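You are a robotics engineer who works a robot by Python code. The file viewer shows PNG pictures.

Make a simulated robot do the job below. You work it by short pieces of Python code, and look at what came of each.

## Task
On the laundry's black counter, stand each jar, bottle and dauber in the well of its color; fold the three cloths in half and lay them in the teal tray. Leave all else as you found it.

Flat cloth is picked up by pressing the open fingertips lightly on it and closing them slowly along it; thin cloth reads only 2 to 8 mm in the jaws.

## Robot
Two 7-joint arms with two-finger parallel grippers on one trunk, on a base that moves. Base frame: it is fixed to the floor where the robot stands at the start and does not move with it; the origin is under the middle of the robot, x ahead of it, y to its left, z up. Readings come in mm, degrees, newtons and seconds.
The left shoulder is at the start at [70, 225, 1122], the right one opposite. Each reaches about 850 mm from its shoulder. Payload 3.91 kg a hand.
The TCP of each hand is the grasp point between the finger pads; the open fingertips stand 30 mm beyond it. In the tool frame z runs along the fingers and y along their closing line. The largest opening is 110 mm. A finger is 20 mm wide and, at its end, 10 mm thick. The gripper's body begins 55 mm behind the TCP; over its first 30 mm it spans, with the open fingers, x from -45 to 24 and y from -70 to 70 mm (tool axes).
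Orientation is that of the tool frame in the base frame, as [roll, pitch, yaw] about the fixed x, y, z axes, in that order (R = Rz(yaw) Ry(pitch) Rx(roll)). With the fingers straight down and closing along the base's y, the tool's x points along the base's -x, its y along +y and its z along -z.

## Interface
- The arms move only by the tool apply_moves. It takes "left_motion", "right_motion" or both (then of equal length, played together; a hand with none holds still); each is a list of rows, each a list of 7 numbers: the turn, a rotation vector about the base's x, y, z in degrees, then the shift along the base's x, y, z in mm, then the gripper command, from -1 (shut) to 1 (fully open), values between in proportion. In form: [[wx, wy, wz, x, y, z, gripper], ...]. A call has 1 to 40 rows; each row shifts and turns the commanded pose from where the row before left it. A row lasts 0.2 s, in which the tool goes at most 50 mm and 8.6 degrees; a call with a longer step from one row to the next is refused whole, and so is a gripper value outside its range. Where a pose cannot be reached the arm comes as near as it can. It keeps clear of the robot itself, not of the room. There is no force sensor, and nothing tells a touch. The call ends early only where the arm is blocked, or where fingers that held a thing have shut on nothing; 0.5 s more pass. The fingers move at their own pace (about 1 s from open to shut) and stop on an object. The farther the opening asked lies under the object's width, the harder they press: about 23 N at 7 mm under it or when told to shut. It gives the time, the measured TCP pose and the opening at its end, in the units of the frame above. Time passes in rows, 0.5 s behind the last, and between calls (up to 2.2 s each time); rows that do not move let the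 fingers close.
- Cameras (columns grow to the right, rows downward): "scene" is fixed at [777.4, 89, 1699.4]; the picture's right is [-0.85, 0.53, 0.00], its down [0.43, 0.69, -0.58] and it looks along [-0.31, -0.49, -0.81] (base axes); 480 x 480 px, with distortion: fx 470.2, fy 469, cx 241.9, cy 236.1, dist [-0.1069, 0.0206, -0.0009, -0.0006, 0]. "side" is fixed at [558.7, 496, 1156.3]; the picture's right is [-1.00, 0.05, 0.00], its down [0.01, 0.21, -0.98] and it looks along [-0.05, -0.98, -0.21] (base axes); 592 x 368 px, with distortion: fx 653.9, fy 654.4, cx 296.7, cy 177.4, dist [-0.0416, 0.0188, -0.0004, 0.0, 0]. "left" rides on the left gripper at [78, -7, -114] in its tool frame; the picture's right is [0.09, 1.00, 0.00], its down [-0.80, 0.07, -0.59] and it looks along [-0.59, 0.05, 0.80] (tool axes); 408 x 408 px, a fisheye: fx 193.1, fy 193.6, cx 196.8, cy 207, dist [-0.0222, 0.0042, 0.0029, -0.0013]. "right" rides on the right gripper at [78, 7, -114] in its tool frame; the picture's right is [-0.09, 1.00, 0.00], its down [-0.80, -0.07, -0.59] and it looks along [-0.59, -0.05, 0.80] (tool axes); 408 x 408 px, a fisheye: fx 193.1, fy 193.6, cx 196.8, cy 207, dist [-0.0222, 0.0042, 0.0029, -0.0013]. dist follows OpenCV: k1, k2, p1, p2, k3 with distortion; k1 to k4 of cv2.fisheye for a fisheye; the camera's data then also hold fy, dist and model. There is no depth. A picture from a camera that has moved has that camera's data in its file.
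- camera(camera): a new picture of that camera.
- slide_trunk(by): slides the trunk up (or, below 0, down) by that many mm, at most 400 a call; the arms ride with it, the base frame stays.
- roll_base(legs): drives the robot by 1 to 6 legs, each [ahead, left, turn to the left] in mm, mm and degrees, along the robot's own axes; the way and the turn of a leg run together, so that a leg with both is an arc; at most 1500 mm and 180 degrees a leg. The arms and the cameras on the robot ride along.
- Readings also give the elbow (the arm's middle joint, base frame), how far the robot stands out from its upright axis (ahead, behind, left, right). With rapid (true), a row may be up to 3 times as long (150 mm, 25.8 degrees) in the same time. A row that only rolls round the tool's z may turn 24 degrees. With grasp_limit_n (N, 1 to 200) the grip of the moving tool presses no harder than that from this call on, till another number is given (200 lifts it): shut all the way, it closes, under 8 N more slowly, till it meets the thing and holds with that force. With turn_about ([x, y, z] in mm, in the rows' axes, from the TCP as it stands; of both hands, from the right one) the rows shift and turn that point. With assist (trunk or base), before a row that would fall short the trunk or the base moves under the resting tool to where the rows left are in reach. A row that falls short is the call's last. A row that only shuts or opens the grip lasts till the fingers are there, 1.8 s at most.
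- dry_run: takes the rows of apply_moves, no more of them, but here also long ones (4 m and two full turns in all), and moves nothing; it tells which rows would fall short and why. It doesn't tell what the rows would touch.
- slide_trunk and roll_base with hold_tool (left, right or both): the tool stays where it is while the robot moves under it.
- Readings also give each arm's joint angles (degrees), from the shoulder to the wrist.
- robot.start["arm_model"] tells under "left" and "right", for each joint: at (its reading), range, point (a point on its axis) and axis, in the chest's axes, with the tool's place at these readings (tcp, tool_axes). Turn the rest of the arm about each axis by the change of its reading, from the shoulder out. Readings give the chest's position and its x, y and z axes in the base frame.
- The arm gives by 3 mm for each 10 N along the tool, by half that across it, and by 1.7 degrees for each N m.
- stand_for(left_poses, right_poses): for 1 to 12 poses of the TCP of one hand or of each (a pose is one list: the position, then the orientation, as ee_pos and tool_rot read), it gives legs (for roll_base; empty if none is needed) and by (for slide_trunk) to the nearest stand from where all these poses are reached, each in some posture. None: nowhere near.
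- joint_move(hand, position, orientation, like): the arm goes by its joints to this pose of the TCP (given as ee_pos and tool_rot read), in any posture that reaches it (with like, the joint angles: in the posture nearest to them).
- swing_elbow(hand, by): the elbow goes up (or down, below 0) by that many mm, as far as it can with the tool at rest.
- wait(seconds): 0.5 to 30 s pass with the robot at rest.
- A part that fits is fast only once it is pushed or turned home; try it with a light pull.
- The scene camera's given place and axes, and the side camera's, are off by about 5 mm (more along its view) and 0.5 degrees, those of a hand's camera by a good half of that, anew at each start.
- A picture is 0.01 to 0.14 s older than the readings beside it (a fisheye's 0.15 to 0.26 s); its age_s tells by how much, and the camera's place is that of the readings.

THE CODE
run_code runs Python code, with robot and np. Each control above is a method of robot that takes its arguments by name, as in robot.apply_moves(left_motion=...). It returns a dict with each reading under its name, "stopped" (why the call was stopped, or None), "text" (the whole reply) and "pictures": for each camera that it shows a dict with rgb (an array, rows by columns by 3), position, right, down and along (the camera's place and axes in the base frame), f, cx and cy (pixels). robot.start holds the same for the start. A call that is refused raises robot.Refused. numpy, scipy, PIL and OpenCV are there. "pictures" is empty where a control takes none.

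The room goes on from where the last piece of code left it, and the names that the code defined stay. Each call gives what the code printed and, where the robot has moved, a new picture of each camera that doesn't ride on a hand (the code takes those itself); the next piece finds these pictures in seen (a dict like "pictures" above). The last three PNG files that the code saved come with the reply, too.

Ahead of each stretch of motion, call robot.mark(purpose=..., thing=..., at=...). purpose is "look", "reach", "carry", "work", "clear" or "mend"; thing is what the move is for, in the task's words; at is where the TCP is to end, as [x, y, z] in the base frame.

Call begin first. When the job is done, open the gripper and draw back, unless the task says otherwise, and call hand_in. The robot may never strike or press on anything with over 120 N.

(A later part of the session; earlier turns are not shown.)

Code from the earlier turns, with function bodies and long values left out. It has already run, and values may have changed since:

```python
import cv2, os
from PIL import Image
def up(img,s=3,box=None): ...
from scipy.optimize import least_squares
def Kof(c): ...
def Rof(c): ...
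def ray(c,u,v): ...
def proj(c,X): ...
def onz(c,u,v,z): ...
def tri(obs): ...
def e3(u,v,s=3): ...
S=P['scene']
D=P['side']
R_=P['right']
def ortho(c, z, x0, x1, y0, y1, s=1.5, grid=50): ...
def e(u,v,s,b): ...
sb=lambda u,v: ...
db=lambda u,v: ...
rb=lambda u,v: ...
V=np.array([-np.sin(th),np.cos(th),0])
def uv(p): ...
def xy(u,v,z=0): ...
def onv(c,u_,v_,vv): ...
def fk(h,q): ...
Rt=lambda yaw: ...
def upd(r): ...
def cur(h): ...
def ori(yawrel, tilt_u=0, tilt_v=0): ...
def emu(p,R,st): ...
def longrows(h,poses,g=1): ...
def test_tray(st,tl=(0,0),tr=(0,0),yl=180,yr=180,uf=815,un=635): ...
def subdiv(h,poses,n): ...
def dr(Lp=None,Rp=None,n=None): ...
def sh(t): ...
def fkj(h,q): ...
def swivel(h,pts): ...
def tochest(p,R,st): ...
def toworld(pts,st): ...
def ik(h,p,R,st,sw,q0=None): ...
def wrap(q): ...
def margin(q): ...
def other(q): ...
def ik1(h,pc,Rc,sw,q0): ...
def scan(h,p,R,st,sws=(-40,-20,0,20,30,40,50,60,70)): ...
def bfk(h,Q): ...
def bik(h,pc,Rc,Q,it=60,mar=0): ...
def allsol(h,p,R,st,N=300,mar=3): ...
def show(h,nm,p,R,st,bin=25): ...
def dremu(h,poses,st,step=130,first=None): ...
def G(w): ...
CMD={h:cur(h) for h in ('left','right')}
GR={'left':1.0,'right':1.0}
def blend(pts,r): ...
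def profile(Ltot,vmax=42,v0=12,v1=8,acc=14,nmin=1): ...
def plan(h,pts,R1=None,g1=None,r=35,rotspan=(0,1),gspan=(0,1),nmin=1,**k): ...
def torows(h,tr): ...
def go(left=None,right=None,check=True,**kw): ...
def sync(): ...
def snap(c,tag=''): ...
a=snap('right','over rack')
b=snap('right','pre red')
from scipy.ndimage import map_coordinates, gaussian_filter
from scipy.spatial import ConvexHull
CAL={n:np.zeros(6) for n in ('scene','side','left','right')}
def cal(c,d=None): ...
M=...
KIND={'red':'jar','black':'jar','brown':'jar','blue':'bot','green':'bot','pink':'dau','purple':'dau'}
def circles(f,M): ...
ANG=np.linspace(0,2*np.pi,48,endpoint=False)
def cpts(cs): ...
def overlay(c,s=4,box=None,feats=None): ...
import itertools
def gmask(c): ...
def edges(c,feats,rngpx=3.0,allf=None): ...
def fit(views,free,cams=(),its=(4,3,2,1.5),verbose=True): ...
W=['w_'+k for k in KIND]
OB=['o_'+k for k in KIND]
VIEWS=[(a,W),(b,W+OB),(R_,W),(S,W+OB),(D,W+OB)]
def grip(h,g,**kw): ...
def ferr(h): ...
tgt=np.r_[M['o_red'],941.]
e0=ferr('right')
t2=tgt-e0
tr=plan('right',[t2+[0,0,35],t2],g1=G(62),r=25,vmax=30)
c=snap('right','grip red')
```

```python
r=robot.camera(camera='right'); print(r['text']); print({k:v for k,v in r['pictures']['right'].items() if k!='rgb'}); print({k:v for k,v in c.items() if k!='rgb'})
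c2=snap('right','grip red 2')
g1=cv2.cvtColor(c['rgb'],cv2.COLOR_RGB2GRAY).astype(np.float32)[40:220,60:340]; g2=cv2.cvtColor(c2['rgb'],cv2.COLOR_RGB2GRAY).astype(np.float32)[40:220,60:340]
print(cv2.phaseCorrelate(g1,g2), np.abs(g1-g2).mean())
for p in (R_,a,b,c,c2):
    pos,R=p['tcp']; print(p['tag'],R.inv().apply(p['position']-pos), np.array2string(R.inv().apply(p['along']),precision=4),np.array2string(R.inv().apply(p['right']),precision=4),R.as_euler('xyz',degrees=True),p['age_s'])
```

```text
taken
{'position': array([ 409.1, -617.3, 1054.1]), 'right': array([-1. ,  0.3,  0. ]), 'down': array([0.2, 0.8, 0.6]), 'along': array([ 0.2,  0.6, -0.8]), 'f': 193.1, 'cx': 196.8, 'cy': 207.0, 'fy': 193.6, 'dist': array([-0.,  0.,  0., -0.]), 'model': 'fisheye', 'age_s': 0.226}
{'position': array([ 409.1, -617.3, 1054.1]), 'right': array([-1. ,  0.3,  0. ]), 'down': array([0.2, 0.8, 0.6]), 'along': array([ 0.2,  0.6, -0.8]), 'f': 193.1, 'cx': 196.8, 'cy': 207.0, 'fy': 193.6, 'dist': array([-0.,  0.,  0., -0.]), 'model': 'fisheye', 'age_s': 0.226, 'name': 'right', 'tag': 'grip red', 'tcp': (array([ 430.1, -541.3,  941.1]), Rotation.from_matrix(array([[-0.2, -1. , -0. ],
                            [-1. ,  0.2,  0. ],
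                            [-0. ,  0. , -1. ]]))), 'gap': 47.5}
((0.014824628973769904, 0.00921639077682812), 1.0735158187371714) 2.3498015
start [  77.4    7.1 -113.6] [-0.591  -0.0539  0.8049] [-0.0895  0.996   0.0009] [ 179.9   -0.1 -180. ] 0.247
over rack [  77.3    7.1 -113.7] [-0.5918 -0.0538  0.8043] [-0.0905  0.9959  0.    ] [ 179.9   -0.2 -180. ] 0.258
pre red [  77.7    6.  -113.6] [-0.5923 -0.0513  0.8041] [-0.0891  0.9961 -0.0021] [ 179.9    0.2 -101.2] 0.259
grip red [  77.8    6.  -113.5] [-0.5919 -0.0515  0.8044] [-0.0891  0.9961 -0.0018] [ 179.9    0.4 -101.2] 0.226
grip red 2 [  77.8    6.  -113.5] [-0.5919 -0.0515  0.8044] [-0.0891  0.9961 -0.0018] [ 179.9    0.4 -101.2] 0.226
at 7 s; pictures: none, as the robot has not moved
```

```python
def cal(c,d=None,pv=None):
    d=(CAL[c['name']] if d is None else d)+(c.get('pv',np.zeros(6)) if pv is None else pv)
    Rm=Rof(c); R2=cv2.Rodrigues(np.radians(d[3:]))[0]@Rm
    o=dict(c); o['position']=c['position']+Rm.T@d[:3]; o['right'],o['down'],o['along']=R2; return o
def fit(views,free,cams=(),its=(4,3,2,1.5),verbose=True,pv=(),pvs=(0.7,0.12),w=3.0):
    for c in pv: c.setdefault('pv',np.zeros(6))
    for rp in its:
        grp=[]
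        for c,fs in views:
            d={}
            for f,j,i,p,n in edges(c,fs,rp,c.get('present')): d.setdefault((f,j),[]).append((i,p,n))
            grp.append((c,{k:(np.array([x[0] for x in v]),np.array([x[1] for x in v]),np.array([x[2] for x in v])) for k,v in d.items()}))
        x0=np.concatenate([M[k] for k in free]+[CAL[n] for n in cams]+[c['pv'] for c in pv]); M0={k:M[k].copy() for k in free}
        def unpack(x):
            MM=dict(M); i=0
            for k in free: MM[k]=x[i:i+len(M[k])]; i+=len(M[k])
            CC=dict(CAL)
            for n in cams: CC[n]=x[i:i+6]; i+=6
            PV={}
            for c in pv: PV[id(c)]=x[i:i+6]; i+=6
            return MM,CC,PV
        def res(x,split=False):
            MM,CC,PV=unpack(x); out=[]
            for c,d in grp:
                if not d: out.append(np.zeros(0)); continue
                cc=cal(c,CC[c['name']],PV.get(id(c))); X=np.concatenate([cpts(circles(f,MM)[j])[v[0]] for (f,j),v in d.items()])
                pp=np.concatenate([v[1] for v in d.values()]); nn=np.concatenate([v[2] for v in d.values()])
                r_=((proj(cc,X)-pp)*nn).sum(1)
                out.append(r_ if split else np.sign(r_)*np.sqrt(2*(np.sqrt(1+(r_/0.4)**2)-1)+1e-12)*0.4)
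            if split: return out
            pri=[CC[n]/(np.array([5,5,8,.5,.5,.5]) if n in('scene','side') else np.array([2,2,2,.3,.3,.3]))*w/2 for n in cams]+[(MM[k]-M0[k])*0.1 for k in free]
            pri+=[PV[id(c)]/np.array([pvs[0]]*3+[pvs[1]]*3)*w/2 for c in pv]
            return np.concatenate(out+pri)
        o=least_squares(res,x0,max_nfev=15)
        MM,CC,PV=unpack(o.x); rr=res(o.x,True)
        for k in free: M[k]=MM[k].copy()
        for n in cams: CAL[n]=CC[n].copy()
        for c in pv: c['pv']=PV[id(c)].copy()
    if verbose:
        for (c,_),r_ in zip(grp,rr): print(c['name'],c['tag'],len(r_),'med abs %.2f'%np.median(np.abs(r_)) if len(r_) else '',np.array2string(c.get('pv',np.zeros(0)),precision=2))
        for k in free: print(k,M[k], uv(M[k]) if k[1]=='_' else '')
        for n in cams: print(n,np.array2string(CAL[n],precision=2))
OBn=[k for k in OB if k!='o_red']
fit([(c,W+OBn)],[],pv=[c],its=(4,3,2),pvs=(5,1))
VIEWS=[(a,W),(b,W+OB),(R_,W),(S,W+OB),(D,W+OB),(c,W+OBn)]
fit(VIEWS,W+OB+['zr','Rw','rw','jar','bot','dau','z0'],['right','scene','side'],its=(2.5,2,1.5),pv=[a,b,R_,c])
Image.fromarray(np.hstack([overlay(b,3,(54,40,354,260)),overlay(c,3,(54,40,354,260))])).save('a.png')
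```

```text
right grip red 463 med abs 0.18 [ 2.12  1.86 -0.61  0.1   0.16  0.11]
right over rack 597 med abs 0.19 [-0.34 -0.34  0.62 -0.01  0.05 -0.01]
right pre red 774 med abs 0.19 [-0.67 -0.57 -0.07 -0.04 -0.01 -0.  ]
right start 424 med abs 0.19 [ 0.4   0.08 -0.34  0.01 -0.06  0.  ]
scene start 885 med abs 0.20 []
side start 590 med abs 0.29 []
right grip red 456 med abs 0.18 [ 0.6   0.76 -0.32  0.07  0.01  0.01]
w_red [ 299.1 -681.6] [ 423.7 -612. ]
w_black [ 322.6 -554. ] [ 422.4 -482.3]
w_brown [ 310.9 -617.7] [ 423.1 -547. ]
w_blue [ 259.2 -533.2] [ 356.2 -474. ]
w_green [ 250.3 -582.3] [ 356.8 -523.8]
w_pink [ 232.4 -680.5] [ 358.  -623.6]
w_purple [ 241.4 -631.2] [ 357.4 -573.5]
o_red [ 430.9 -542.8] [ 526.5 -450.6]
o_black [ 545.6 -540.7] [ 638.8 -426.6]
o_brown [ 623.8 -684.5] [ 742.9 -552.9]
o_blue [ 606.5 -588.1] [ 707.6 -461.6]
o_green [ 429.2 -615.8] [ 538.9 -522.6]
o_pink [ 513.4 -661.1] [ 630.1 -551. ]
o_purple [ 437.6 -674.1] [ 558.1 -578.2]
zr [907.1] 
Rw [30.7 25.4] 
rw [24.1 18.1] 
jar [23.3 43.4 11.3] 
bot [10.6 82.3 24.  17.1 45. ] 
dau [11.6 64.7 13.6 16.9 26.1  7.8] 
z0 [883.] 
right [-0.04 -0.53 -0.87  0.18 -0.06  0.03]
scene [ 1.31  0.66  5.39  0.3  -0.08  0.16]
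side [-1.21  0.63 -3.5   0.06  0.09  0.04]
at 7 s; pictures: a.png
```

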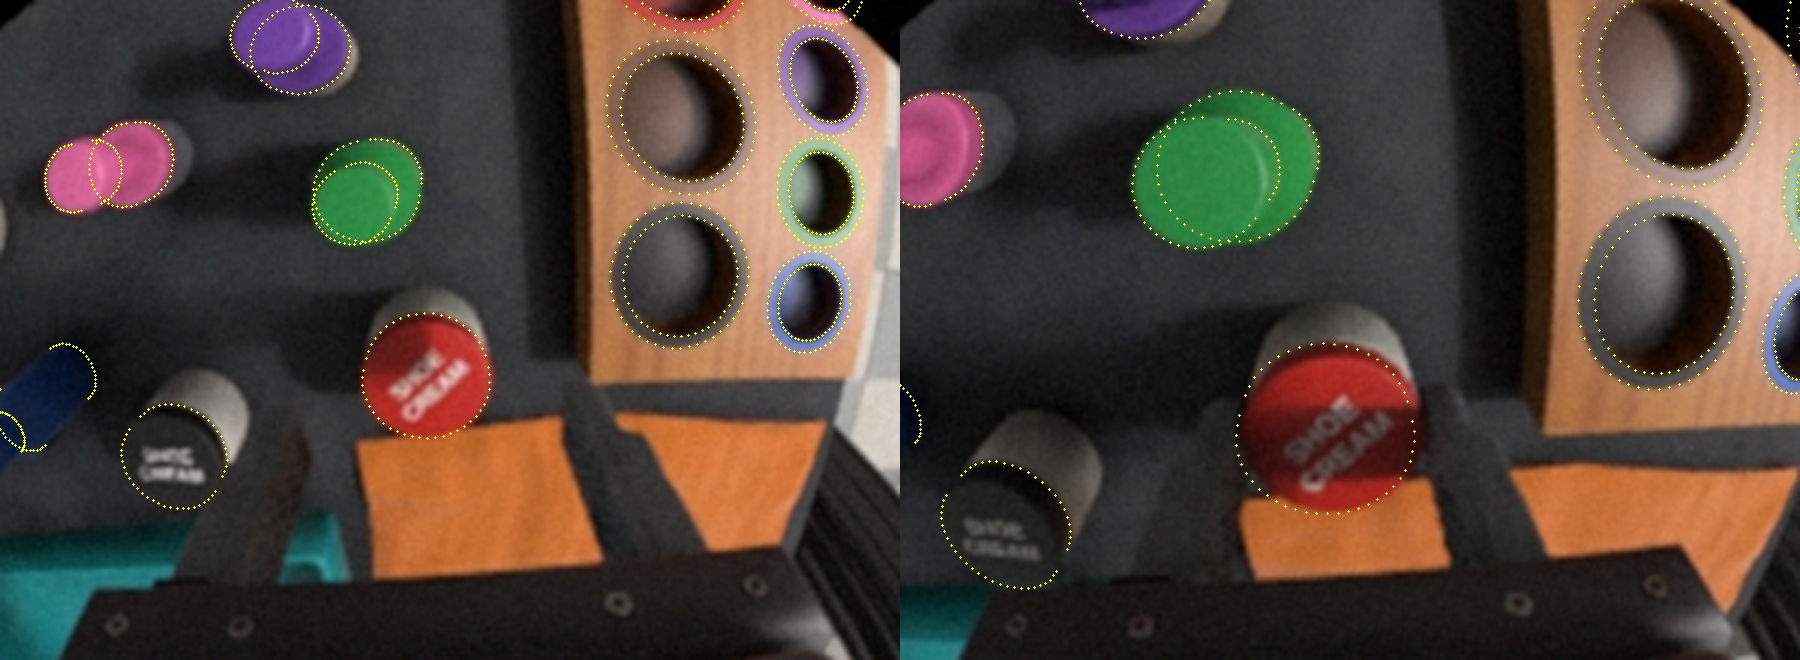

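```python
def circles(f,M):
    k=f[2:]; x,y=M[f]
    if f[0]=='w':
        r=M['Rw'] if KIND[k]=='jar' else M['rw']; return [[(x,y,M['zr'][0],r[0])],[(x,y,M['zr'][0],r[1])]]
    z=M['z0'][0]+M.get('dz'+k,[0])[0]; m=M[KIND[k]]; tx,ty=M.get('tl'+k,(0,0))
    C=lambda h,r:(x+tx*h/m[1],y+ty*h/m[1],z+h,r)
    if KIND[k]=='jar': return [[C(m[1],m[0]),C(m[1]-m[2],m[0])],[C(m[1]-m[2]-1,M['jb'][0]),C(0,M['jb'][0])]]
    if KIND[k]=='bot': return [[C(m[1],m[0]),C(m[1]-m[2],m[0])],[C(m[4],m[3]),C(0,m[3])]]
    return [[C(m[1],m[0]),C(m[1]-m[2],m[0])],[C(m[4],m[3]),C(m[4]-m[5],m[3])],[C(m[4]-m[5]-1,M['db'][0]),C(0,M['db'][0])]]
M['jb']=np.array([23.3]); M['db']=np.array([16.0])
def edges(c,feats,rngpx=3.0,allf=None):
    cc=cal(c); lab=cv2.cvtColor(c['rgb'],cv2.COLOR_RGB2LAB).astype(float); lab[...,0]*=0.6
    lab=np.stack([gaussian_filter(lab[...,i],0.7) for i in range(3)],-1); m=gmask(c); out=[]
    allf=allf or feats; occ=[]
    for f in allf:
        if f[0]=='o':
            cs=circles(f,M); parts=list(enumerate(cs)); kd=KIND[f[2:]]
            if kd!='jar': parts.append((0.5,[cs[0][1][:3]+(9,),cs[1][0][:3]+(16.5 if kd=='bot' else 9,)]))
            for j,pp in parts: occ.append((f,j,np.linalg.norm(cc['position'][:2]-M[f]),cv2.convexHull(proj(cc,cpts(pp)).astype(np.float32))))
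    for f in feats:
        for j,cs in enumerate(circles(f,M)):
            X=cpts(cs); q=proj(cc,X); hv=ConvexHull(q).vertices
            for i in hv:
                if f[0]=='o' and M.get('dz'+f[2:],[0])[0]+M['z0'][0]<M['zr'][0] and f[2:] in PLACED and X[i,2]<M['zr'][0]+1: continue
                i0=i-i%48; t=q[i0+(i+1)%48]-q[i0+(i-1)%48]; n=np.array([t[1],-t[0]])/np.linalg.norm(t); u_,v_=q[i]
                if not(4<u_<m.shape[1]-5 and 4<v_<m.shape[0]-5) or m[int(v_),int(u_)]: continue
                dme=np.linalg.norm(cc['position'][:2]-M[f]); bad=False
                for g,jj,dd,hull in occ:
                    if (g!=f and (dd<dme or f[0]=='w')) or (g==f and (jj<j or (j==0 and KIND[f[2:]]!='jar' and i>=48))):
                        if cv2.pointPolygonTest(hull,(float(u_),float(v_)),True)>-1.5: bad=True;break
                if bad: continue
                s=np.arange(-rngpx-.5,rngpx+.51,0.25); pr=np.stack([map_coordinates(lab[...,k],[v_+s*n[1],u_+s*n[0]],order=1) for k in range(3)],1)
                g=np.linalg.norm(pr[4:]-pr[:-4],axis=1); ss=s[2:-2]
                pk=[k for k in range(1,len(g)-1) if g[k]>=g[k-1] and g[k]>g[k+1] and g[k]>2.5]
                if not pk: continue
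                k=max(pk,key=lambda k:g[k]/(1+(ss[k]/rngpx*1.5)**2)); d=0.5*(g[k-1]-g[k+1])/(g[k-1]-2*g[k]+g[k+1])
                out.append((f,j,i,q[i]+n*(ss[k]+d*.25),n))
    return out
PLACED=[]
fit(VIEWS,W+OB+['zr','Rw','rw','jar','bot','dau','z0','jb','db'],['right','scene','side'],its=(2.5,1.5),pv=[a,b,R_,c])
old=M['o_red'].copy()
fit([(c,['o_red'])],['o_red'],its=(3,2,1.5))
print('shift on closing',uv(M['o_red']-old))
def incam(pic,X): cc=cal(pic); return Rof(cc)@(np.array(X)-cc['position'])
def fromcam(pic,x): cc=cal(pic); return cc['position']+Rof(cc).T@x
HELD=incam(c,np.r_[M['o_red'],M['z0'][0]])
off=np.r_[M['o_red'],M['z0'][0]]-CMD['right'][0]; print('bottom centre from commanded TCP',uv(off))
Image.fromarray(overlay(c,4,(54,40,354,260))).save('b.png')
```

```text
right over rack 598 med abs 0.19 [-0.35 -0.33  0.63 -0.01  0.05 -0.01]
right pre red 890 med abs 0.18 [-0.68 -0.59 -0.11 -0.03 -0.   -0.  ]
right start 423 med abs 0.19 [ 0.41  0.07 -0.33  0.   -0.06  0.  ]
scene start 978 med abs 0.20 []
side start 629 med abs 0.30 []
right grip red 539 med abs 0.18 [ 0.61  0.78 -0.29  0.06  0.01  0.02]
w_red [ 299.1 -681.6] [ 423.7 -612. ]
w_black [ 322.6 -554. ] [ 422.4 -482.3]
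w_brown [ 310.9 -617.7] [ 423.1 -547. ]
w_blue [ 259.2 -533.2] [ 356.2 -474. ]
w_green [ 250.3 -582.3] [ 356.8 -523.8]
w_pink [ 232.4 -680.5] [ 358.  -623.7]
w_purple [ 241.4 -631.2] [ 357.4 -573.6]
o_red [ 430.9 -542.8] [ 526.6 -450.6]
o_black [ 545.6 -540.7] [ 638.7 -426.7]
o_brown [ 623.8 -684.5] [ 742.9 -552.9]
o_blue [ 606.6 -588.1] [ 707.7 -461.6]
o_green [ 429.1 -615.7] [ 538.7 -522.6]
o_pink [ 513.4 -661.1] [ 630.1 -551. ]
o_purple [ 437.5 -674.1] [ 558.1 -578.2]
zr [907.] 
Rw [30.7 25.4] 
rw [24.1 18.1] 
jar [23.3 44.6 11.3] 
bot [10.8 83.4 24.  16.8 45. ] 
dau [11.7 65.8 13.6 16.9 27.3  7.9] 
z0 [881.8] 
jb [24.1] 
db [17.1] 
right [ 0.   -0.56 -0.87  0.18 -0.04  0.05]
scene [ 1.26  0.3   5.45  0.33 -0.09  0.17]
side [-1.14  0.68 -3.68  0.06  0.1   0.03]
right grip red 48 med abs 0.16 [ 0.61  0.78 -0.29  0.06  0.01  0.02]
o_red [ 428.8 -542.6] [ 524.4 -450.8]
shift on closing [-2.2 -0.2]
bottom centre from commanded TCP [ -2.3  -1.2 -58.5]
at 7 s; pictures: b.png
```

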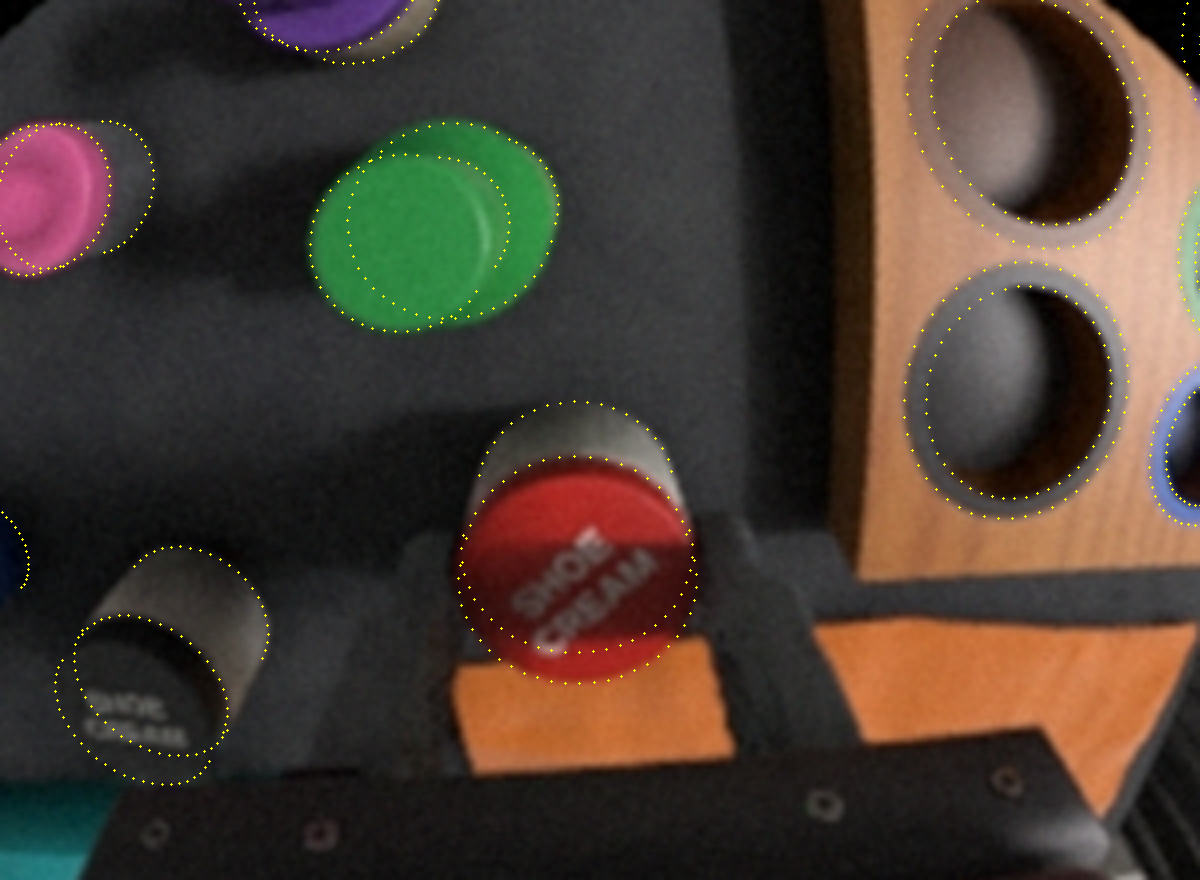

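```python
def carry(k,off,via,ztop,r=40):
    p0=CMD['right'][0]; t=np.r_[M['w_'+k],M['zr'][0]+6]-off
    robot.mark(purpose='carry',thing=NAME[k],at=[float(t[0]),float(t[1]),float(t[2]-26)])
    pts=[np.r_[p0[:2],ztop]]+[xy(*v,ztop) for v in via]+[np.r_[t[:2],ztop],t]
    return go(right=plan('right',pts,r=r,v1=5))
def hover(k,show=True):
    p=snap('right','hover '+k); f='o_'+k
    X=fromcam(p,HELD); M[f]=X[:2].copy(); M['dz'+k]=np.array([X[2]-M['z0'][0]])
    p['present']=OB
    fit([(p,W+[g for g in OB if g!=f and g[2:] not in PLACED])],[],pv=[p],its=(3,2,1.5),pvs=(1.5,0.15))
    X=fromcam(p,HELD); M[f]=X[:2].copy(); M['dz'+k]=np.array([X[2]-M['z0'][0]])
    d1=M['w_'+k]-X[:2]; M['tl'+k]=np.zeros(2)
    fit([(p,[f])],[f],its=(3,2),verbose=False); d2=M['w_'+k]-M[f]
    fit([(p,[f])],[f,'tl'+k],its=(2,1.5),verbose=False); d3=M['w_'+k]-M[f]
    print('bottom z %.1f'%X[2],'well - bottom (uv): rigid',uv(d1),'refit',uv(d2),'with tilt',uv(d3),'tilt',uv(M['tl'+k]))
    if show: Image.fromarray(np.hstack([up(p['rgb'],5,(110,70,290,240)),overlay(p,5,(110,70,290,240))])).save('a.png')
    return p,d1,d2,d3,X[2]
NAME={'red':'red jar','black':'black jar','brown':'brown jar','blue':'blue bottle','green':'green bottle','pink':'pink dauber','purple':'purple dauber'}
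r=carry('red',off,[(445,-490)],992)
hp,d1,d2,d3,zb=hover('red')
```

```text
right uv [ 424.4 -610.2  972.5] err [-1.4  0.9  1. ] rot err 0.3 gap 47.5 q [141.7, 15.3, 93.9, 107.9, 52.5, 40.1, 55.7] elbow [ 403. -325. 1343.]
t 9.7 stopped None chest z 1120.9
right hover red 411 med abs 0.21 [ 0.63  0.82 -0.28  0.04 -0.02 -0.07]
bottom z 913.2 well - bottom (uv): rigid [ 0.5 -0.3] refit [ 0.6 -0.3] with tilt [ 0.5 -0.1] tilt [-0.1  0.5]
at 10 s; pictures: scene, side, a.png
```

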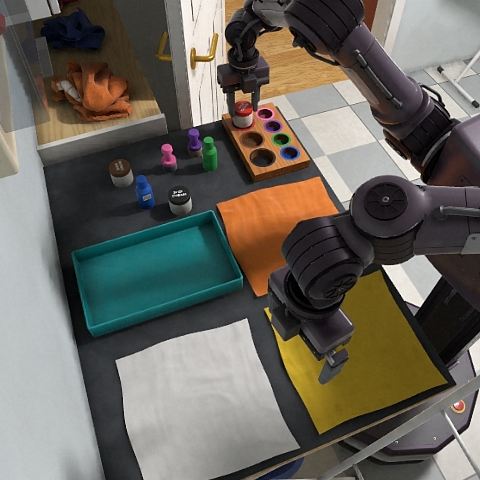

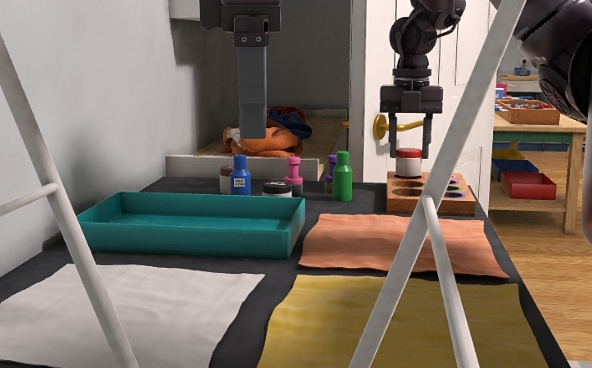

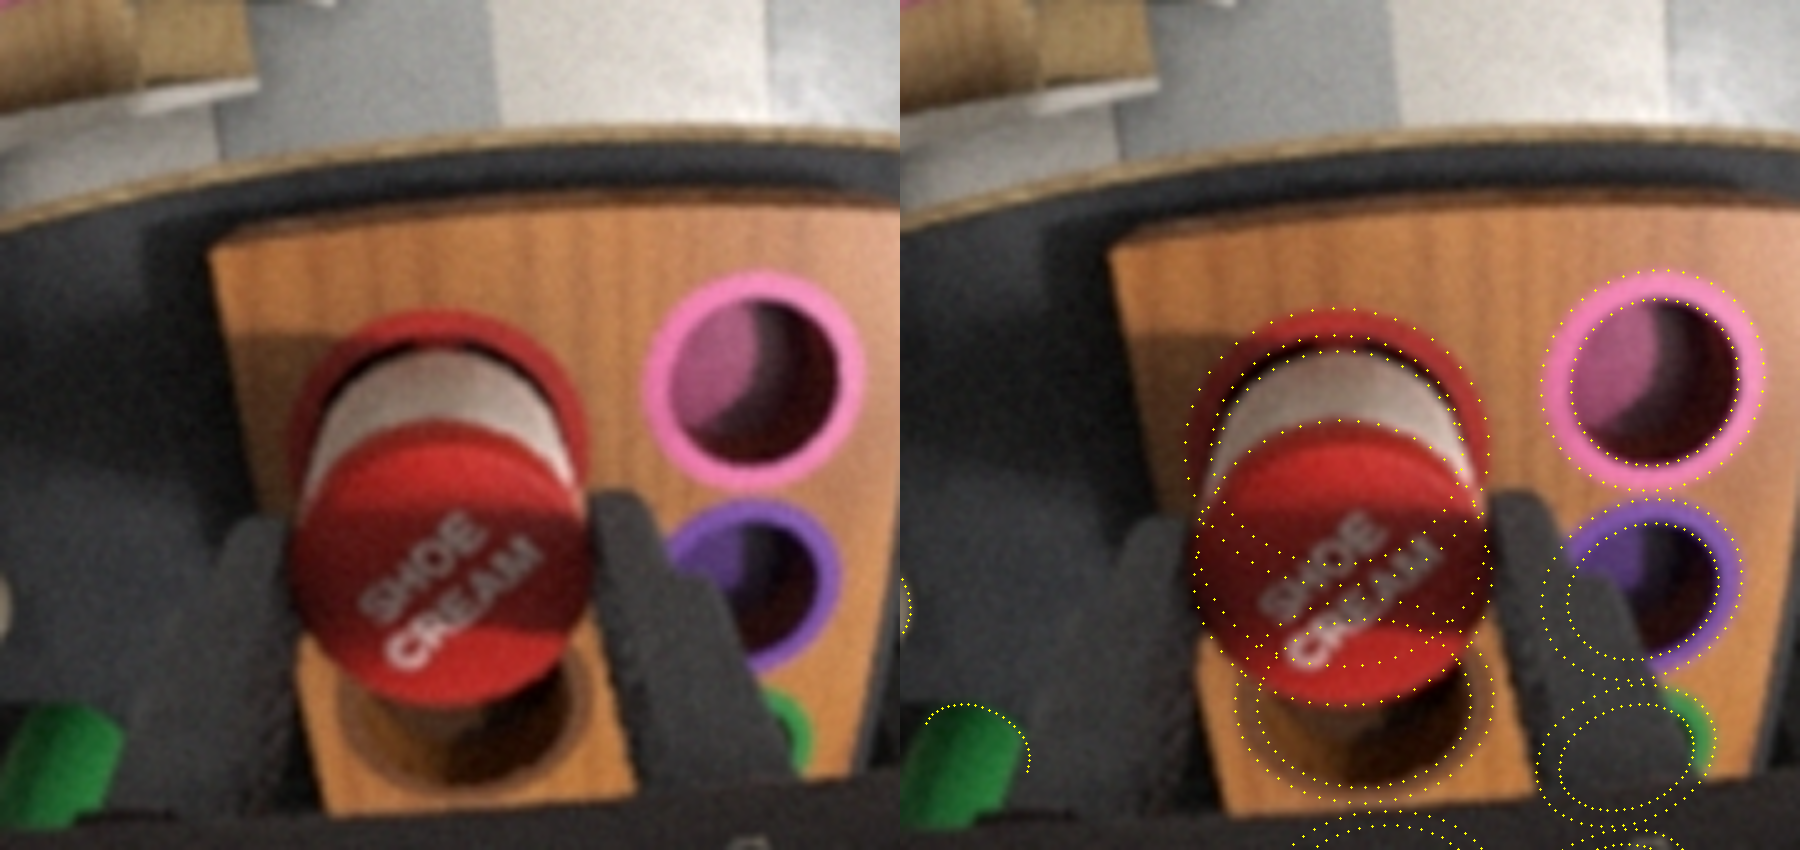

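```python
ZF=887.5
def lower(k,d,zb):
    p0,R=CMD['right']; g=GR['right']; t=p0+np.r_[d,ZF-zb]
    tr=[(np.r_[t[:2],p0[2]-3],R,g),(np.r_[t[:2],p0[2]-10],R,g),(t+[0,0,5],R,g),(t,R,g)]
    r=go(right=tr); p=snap('right','down '+k); p['present']=OB
    f='o_'+k; X=fromcam(p,HELD); M[f]=X[:2].copy(); M['dz'+k]=np.array([X[2]-M['z0'][0]]); M['tl'+k]=np.zeros(2); PLACED.append(k)
    fit([(p,W)],[],pv=[p],its=(3,2,1.5),pvs=(1.5,0.15))
    X=fromcam(p,HELD); M[f]=X[:2].copy(); M['dz'+k]=np.array([X[2]-M['z0'][0]])
    fit([(p,[f])],[f,'dz'+k],its=(3,2),verbose=False)
    print('rigid bottom',X[2].round(1),'refit bottom',(M['z0']+M['dz'+k]).round(1),'off well',uv(M[f]-M['w_'+k]))
    return p
p=lower('red',(d1+d2+d3)/3,zb)
Image.fromarray(np.hstack([up(p['rgb'],5,(110,70,290,240)),overlay(p,5,(110,70,290,240))])).save('a.png')
```

```text
right uv [ 425.  -610.6  949.3] err [-1.4  0.7  3.5] rot err 0.3 gap 47.5 q [139.4, 17.4, 96.1, 108.2, 51.3, 36.7, 55.0] elbow [ 412. -333. 1333.]
t 10.9 stopped None chest z 1121.7
right down red 162 med abs 0.19 [ 1.06  1.14  0.33  0.05 -0.04  0.01]
rigid bottom 889.7 refit bottom [890.] off well [-0.1  0.5]
at 11 s; pictures: scene, side, a.png
```

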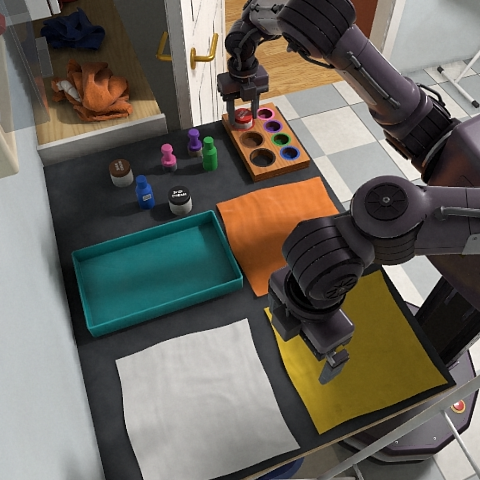

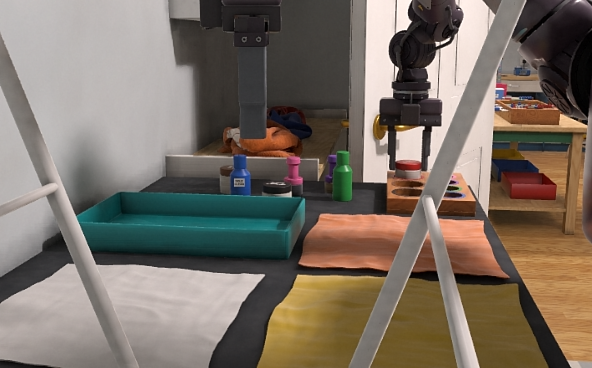

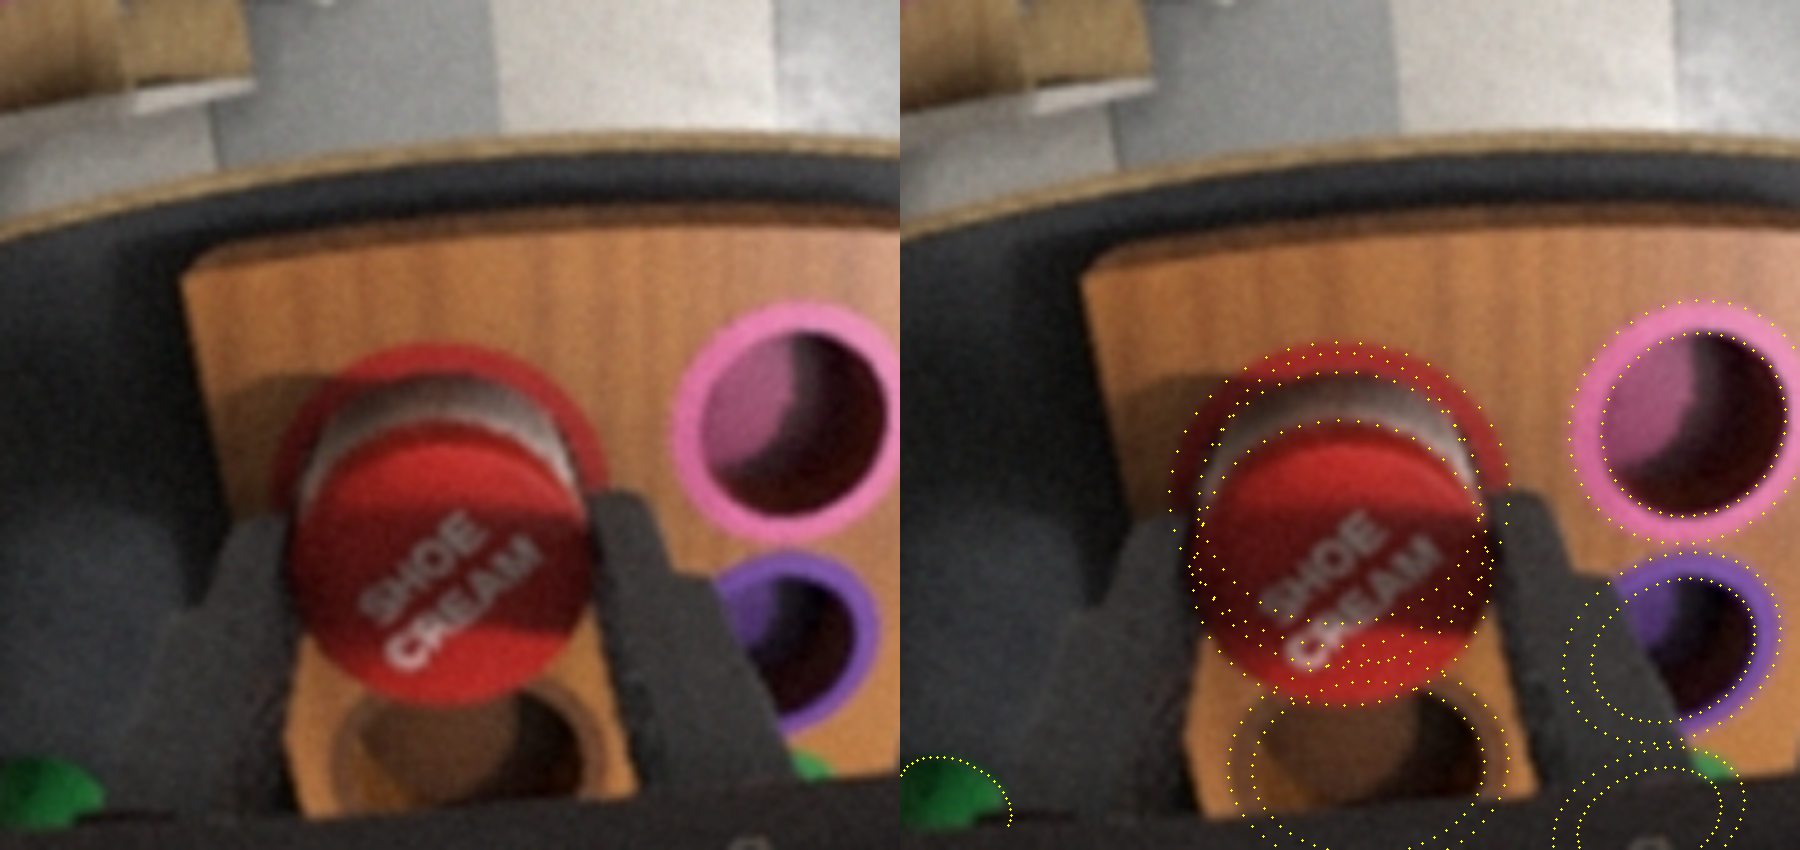

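```python
ZF=889.6
GZ={'jar':940.3,'bot':973.5,'dau':956.}; OPEN={'jar':62,'bot':40,'dau':42}
BIAS=xy(2.2,0.3)
def nextpick(prev,k,ztop=1008,via=()):
    p0,R=CMD['right']; t=np.r_[M['o_'+k],GZ[KIND[k]]]+BIAS
    go_=G(OPEN[KIND[prev]]); gn=G(OPEN[KIND[k]])
    robot.mark(purpose='clear',thing=NAME[prev],at=[float(p0[0]),float(p0[1]),float(ztop)])
    go(right=[(p0,R,go_)],check=False)
    robot.mark(purpose='reach',thing=NAME[k],at=list(map(float,t)))
    tr=plan('right',[np.r_[p0[:2],ztop]]+[xy(*v,ztop) for v in via]+[np.r_[t[:2],ztop],t],g1=gn,gspan=(0.25,0.6),r=32,v1=6,acc=13)
    tr.append((t,R,-1.0))
    go(right=tr)
def inhand(k):
    global HELD
    p=snap('right','grip '+k); f='o_'+k; p['present']=OB; p['pv']=np.array([.6,.8,-.3,0,0,0])
    fit([(p,W+[g for g in OB if g!=f and g[2:] not in PLACED])],[],pv=[p],its=(3,2,1.5),pvs=(1.0,0.1))
    old=M[f].copy(); fit([(p,[f])],[f],its=(4,3,2,1.5),verbose=False)
    HELD=incam(p,np.r_[M[f],M['z0'][0]])
    q=dict(p); q['pv']=np.array([.6,.8,-.3,0,0,0]); off=fromcam(q,HELD)-cur('right')[0]+ENOM
    print('moved from model',uv(M[f]-old),'off',uv(off),'HELD',HELD)
    Image.fromarray(overlay(p,4,(54,40,354,260))).save('b.png')
    return off,p
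ENOM=np.array([-1.3,0.8,0.9])
nextpick('red','black')
off,gp=inhand('black')
```

```text
right uv [ 425.1 -610.4  946.5] err [-1.3  0.9  0.7] rot err 0.4 gap 62.4 q [139.2, 17.4, 96.3, 108.3, 51.1, 36.4, 55.0] elbow [ 413. -333. 1332.]
t 11.9 stopped None chest z 1121.4
right uv [ 640.3 -425.6  941.2] err [-0.5  0.8  0.9] rot err 0.2 gap 46.9 q [135.0, -0.8, 128.2, 97.1, 47.6, 40.0, 94.8] elbow [ 430. -231. 1325.]
t 16.1 stopped None chest z 1121.0
right grip black 190 med abs 0.25 [-0.04  0.57 -0.65  0.02 -0.   -0.05]
moved from model [1.2 0.3] off [ -2.3   0.2 -58.7] HELD [  0.8 -41.3 186.3]
at 16 s; pictures: scene, side, b.png
```

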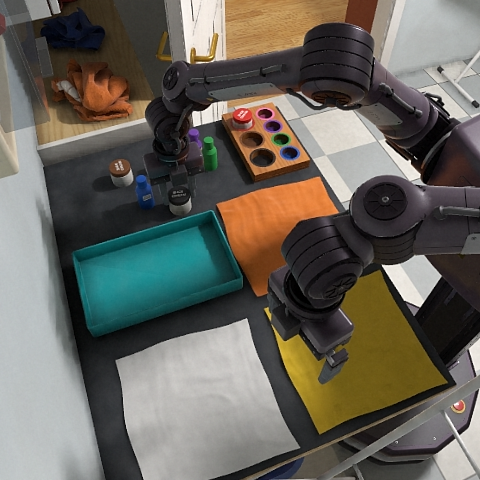

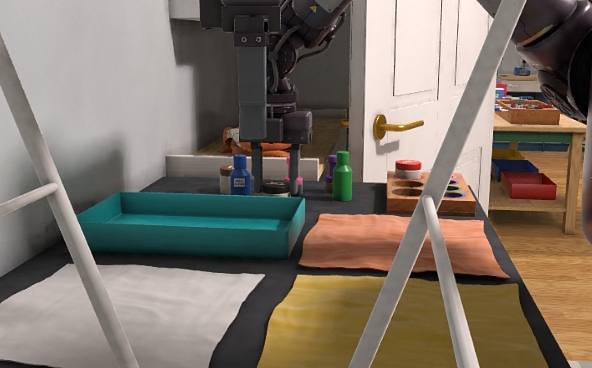

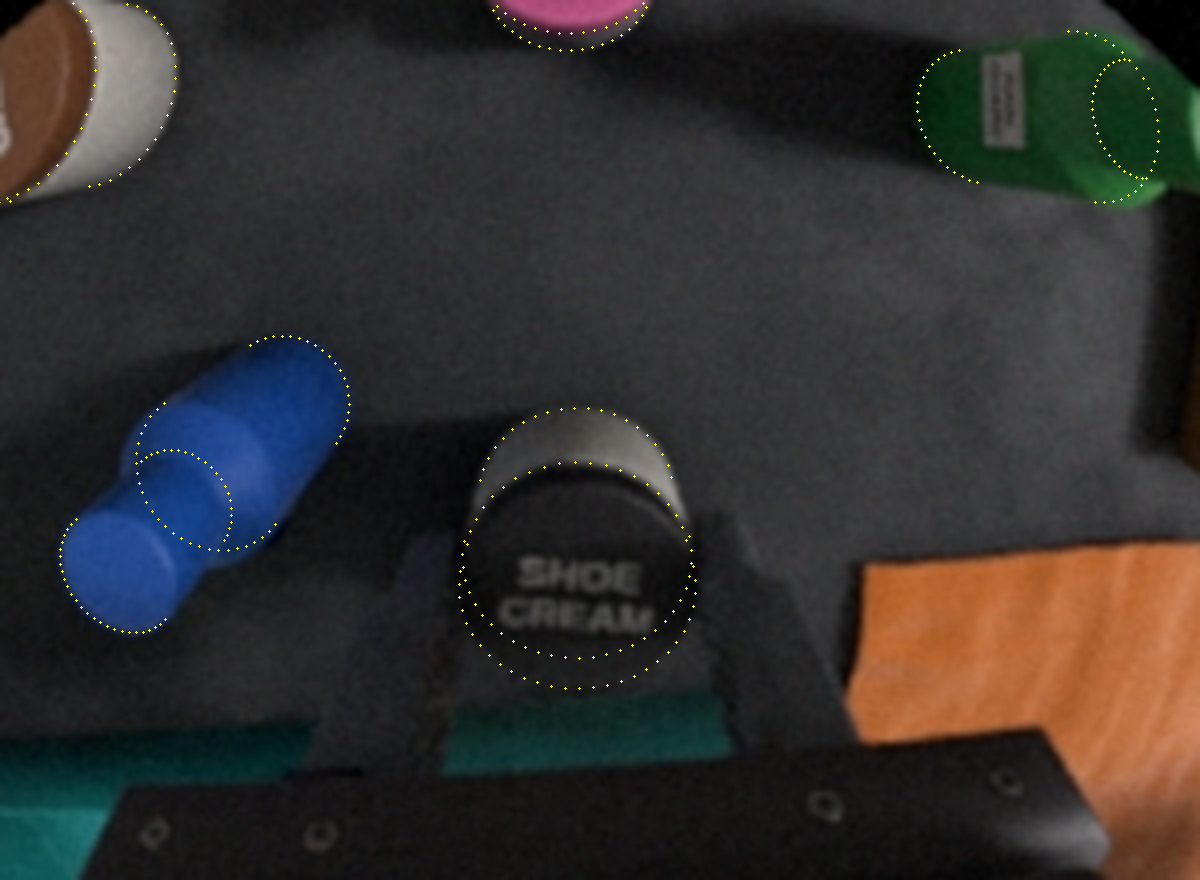

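```python
M['bot'][4]=52
r=carry('black',off,[],990)
hp,d1,d2,d3,zb=hover('black')
```

```text
right uv [ 423.5 -481.7  972. ] err [-1.1  1.   0.3] rot err 0.2 gap 46.9 q [143.6, -7.6, 100.1, 131.2, 49.4, 36.7, 58.5] elbow [ 385. -207. 1361.]
t 18.5 stopped None chest z 1121.9
right hover black 682 med abs 0.25 [ 0.34  1.99 -1.94  0.07 -0.06 -0.01]
bottom z 914.5 well - bottom (uv): rigid [-0.4 -0.5] refit [-0.4 -0.2] with tilt [-0.4 -0.1] tilt [-0.2  0.2]
at 19 s; pictures: scene, side, a.png
```

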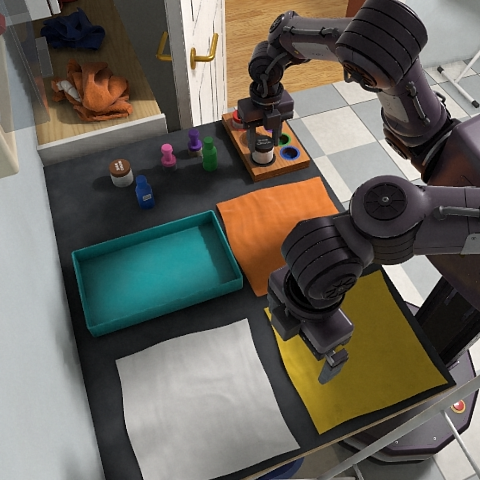

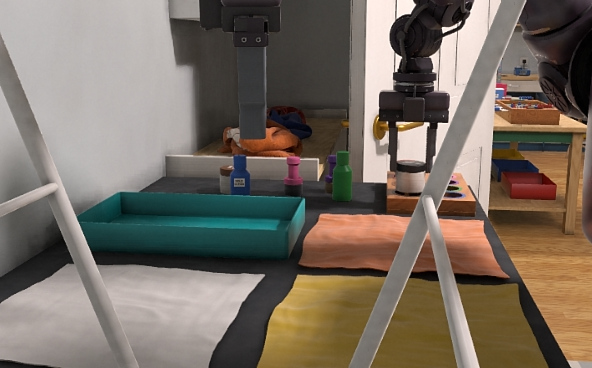

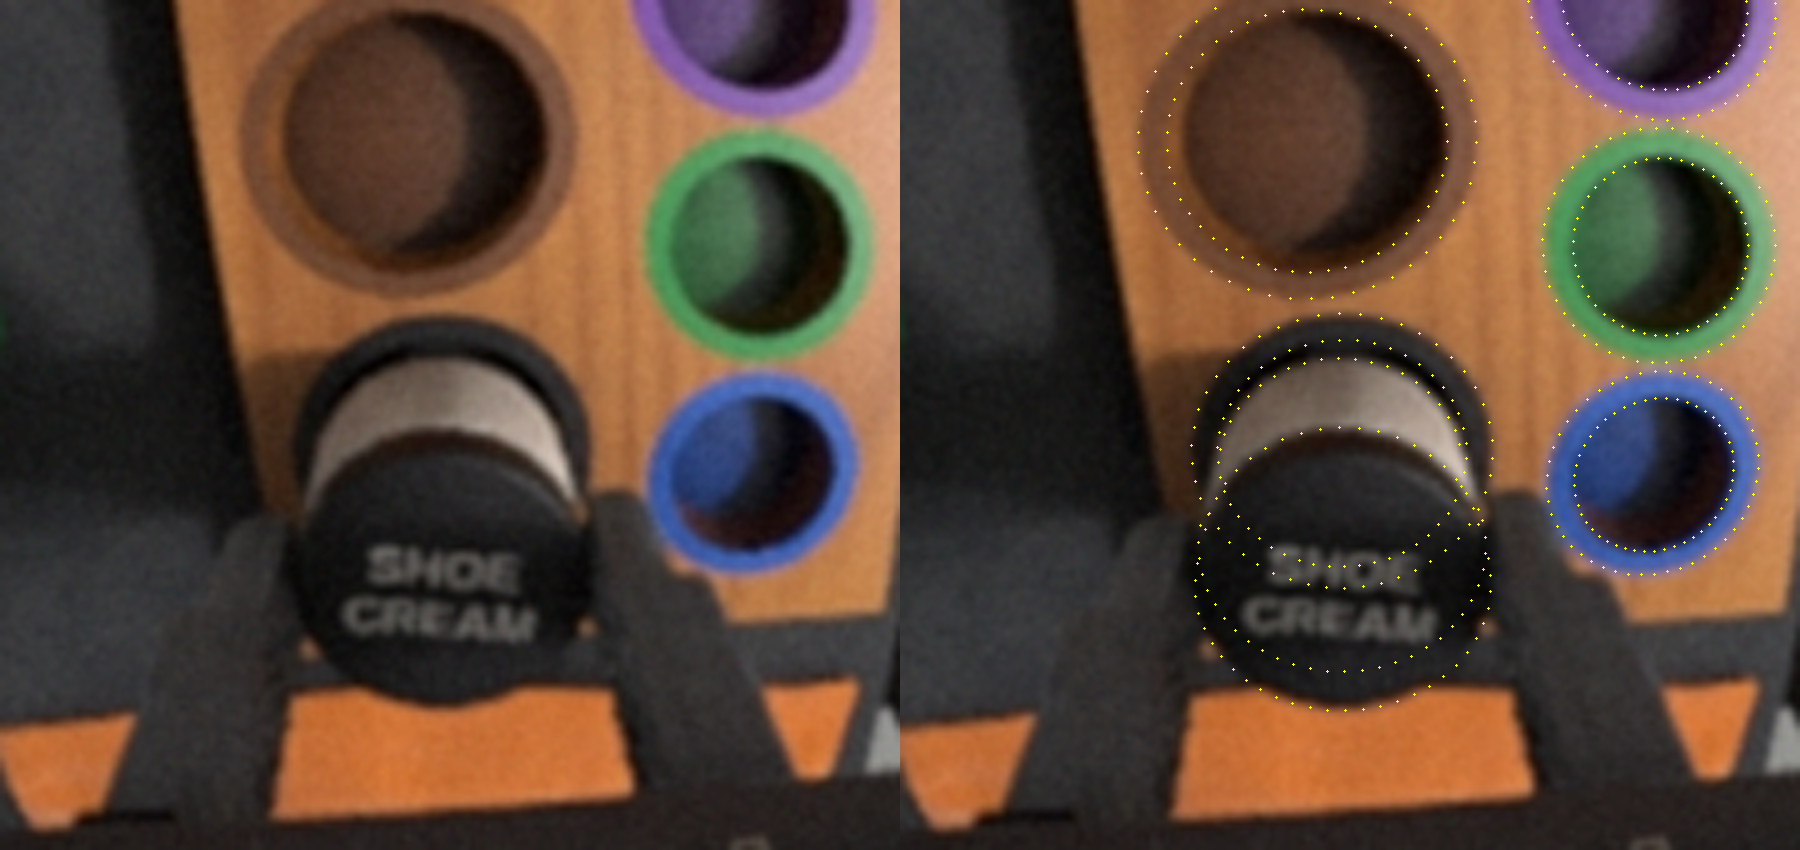

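```python
def seated(k): return abs(M['z0'][0]+M['dz'+k][0]-890)<3 and ferr('right')[2]<4
p=lower('black',(d1+d2+d3)/3,913.3)
Image.fromarray(up(p['rgb'],4,(110,70,290,240))).save('a.png')
if seated('black'):
    nextpick('black','brown'); off,gp=inhand('brown')
```

```text
right uv [ 423.1 -482.4  949.3] err [-1.1  0.6  1.3] rot err 0.3 gap 47.1 q [141.2, -5.3, 102.1, 131.7, 48.6, 32.3, 57.9] elbow [ 398. -217. 1354.]
t 19.6 stopped None chest z 1122.0
right down black 421 med abs 0.24 [ 0.13  2.99 -2.17  0.07 -0.06  0.01]
rigid bottom 892.8 refit bottom [890.7] off well [0.3 1.3]
right uv [ 423.6 -481.8  949.4] err [-0.5  1.1  1.4] rot err 0.2 gap 61.9 q [141.1, -5.4, 102.2, 131.6, 48.6, 32.4, 58.1] elbow [ 398. -217. 1353.]
t 20.6 stopped None chest z 1121.9
right uv [ 744.7 -552.3  940.9] err [-0.4  0.4  0.6] rot err 0.5 gap 47.5 q [122.5, 31.8, 143.1, 48.3, 41.2, 64.5, 94.5] elbow [ 457. -386. 1242.]
t 24.9 stopped None chest z 1121.5
right grip brown 181 med abs 0.24 [ 0.69  0.39 -0.34 -0.   -0.03 -0.  ]
moved from model [0.4 0.5] off [ -2.6   0.7 -58. ] HELD [  0.9 -40.7 186.1]
at 25 s; pictures: scene, side, a.png, b.png
```

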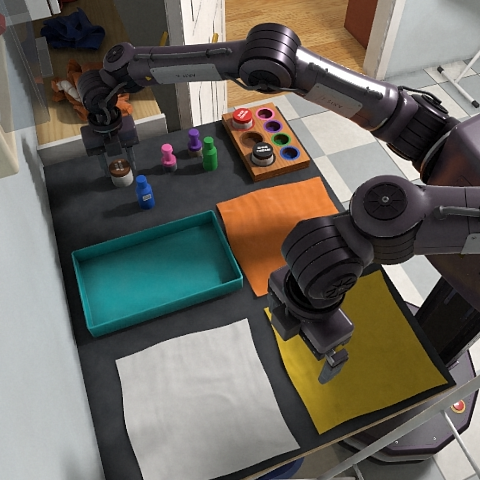

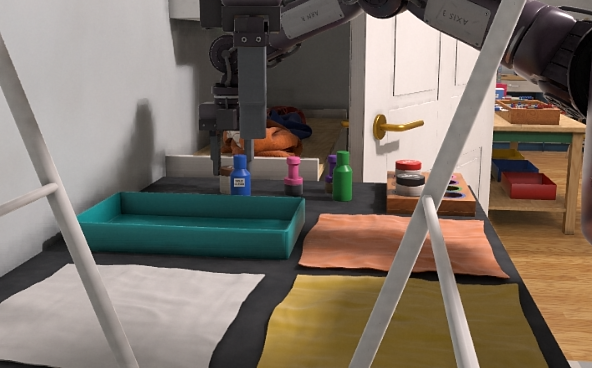

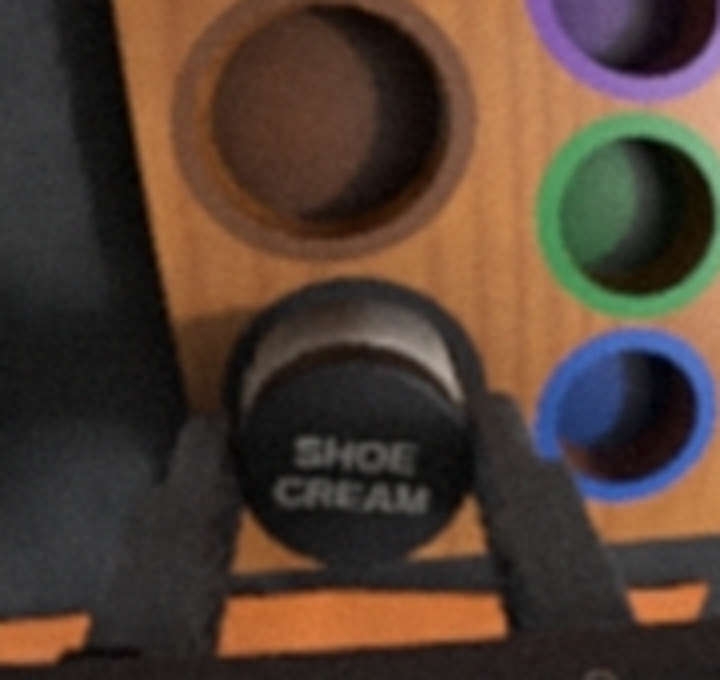

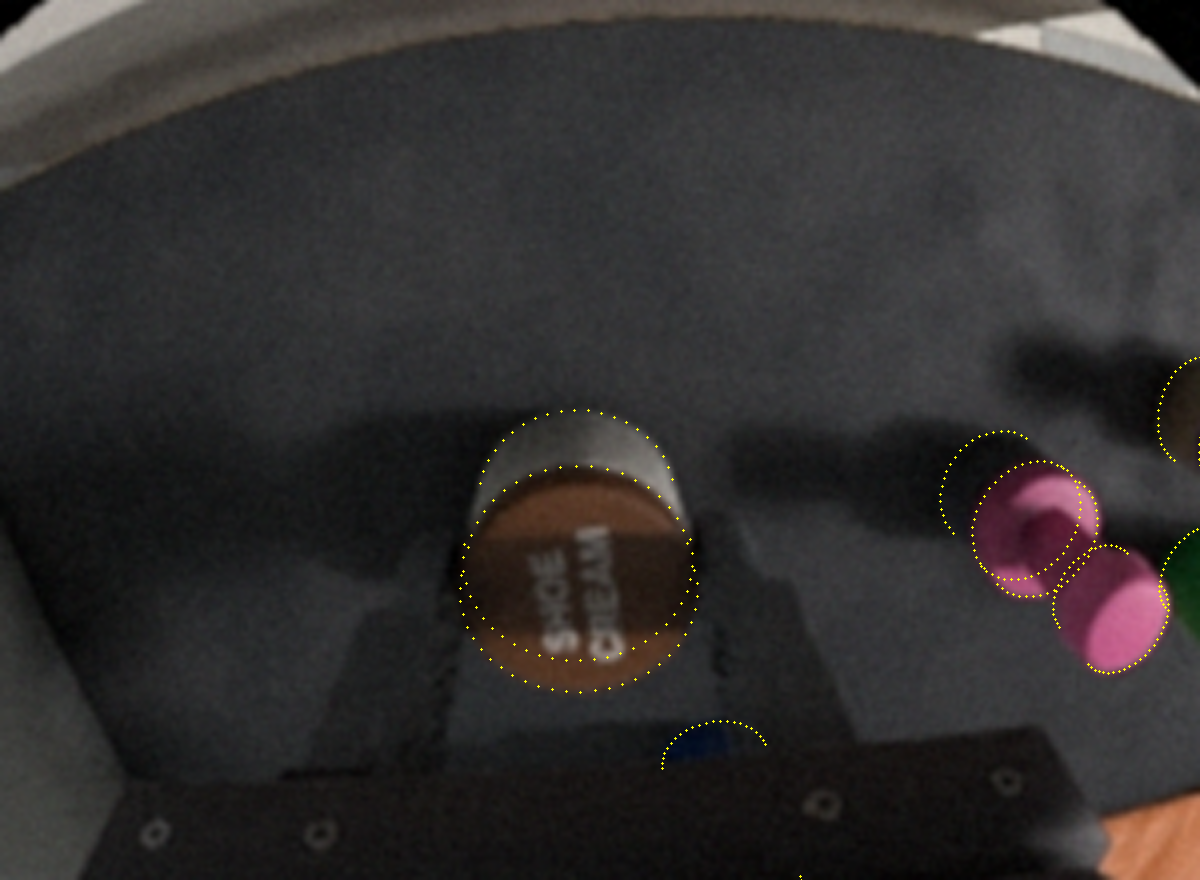

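```python
r=carry('brown',off,[],1038,r=50)
hp,d1,d2,d3,zb=hover('brown')
```

```text
right uv [ 424.3 -547.   972.2] err [-1.2  1.   1.2] rot err 0.5 gap 47.5 q [139.5, 4.3, 95.1, 119.7, 53.9, 37.2, 57.1] elbow [ 409. -267. 1347.]
t 28.2 stopped None chest z 1121.7
right hover brown 517 med abs 0.25 [ 0.97  1.08  0.39  0.1  -0.07 -0.04]
bottom z 912.9 well - bottom (uv): rigid [ 0.4 -1.3] refit [ 0.4 -1.2] with tilt [ 0.4 -1.1] tilt [0.1 0.2]
at 28 s; pictures: scene, side, a.png
```

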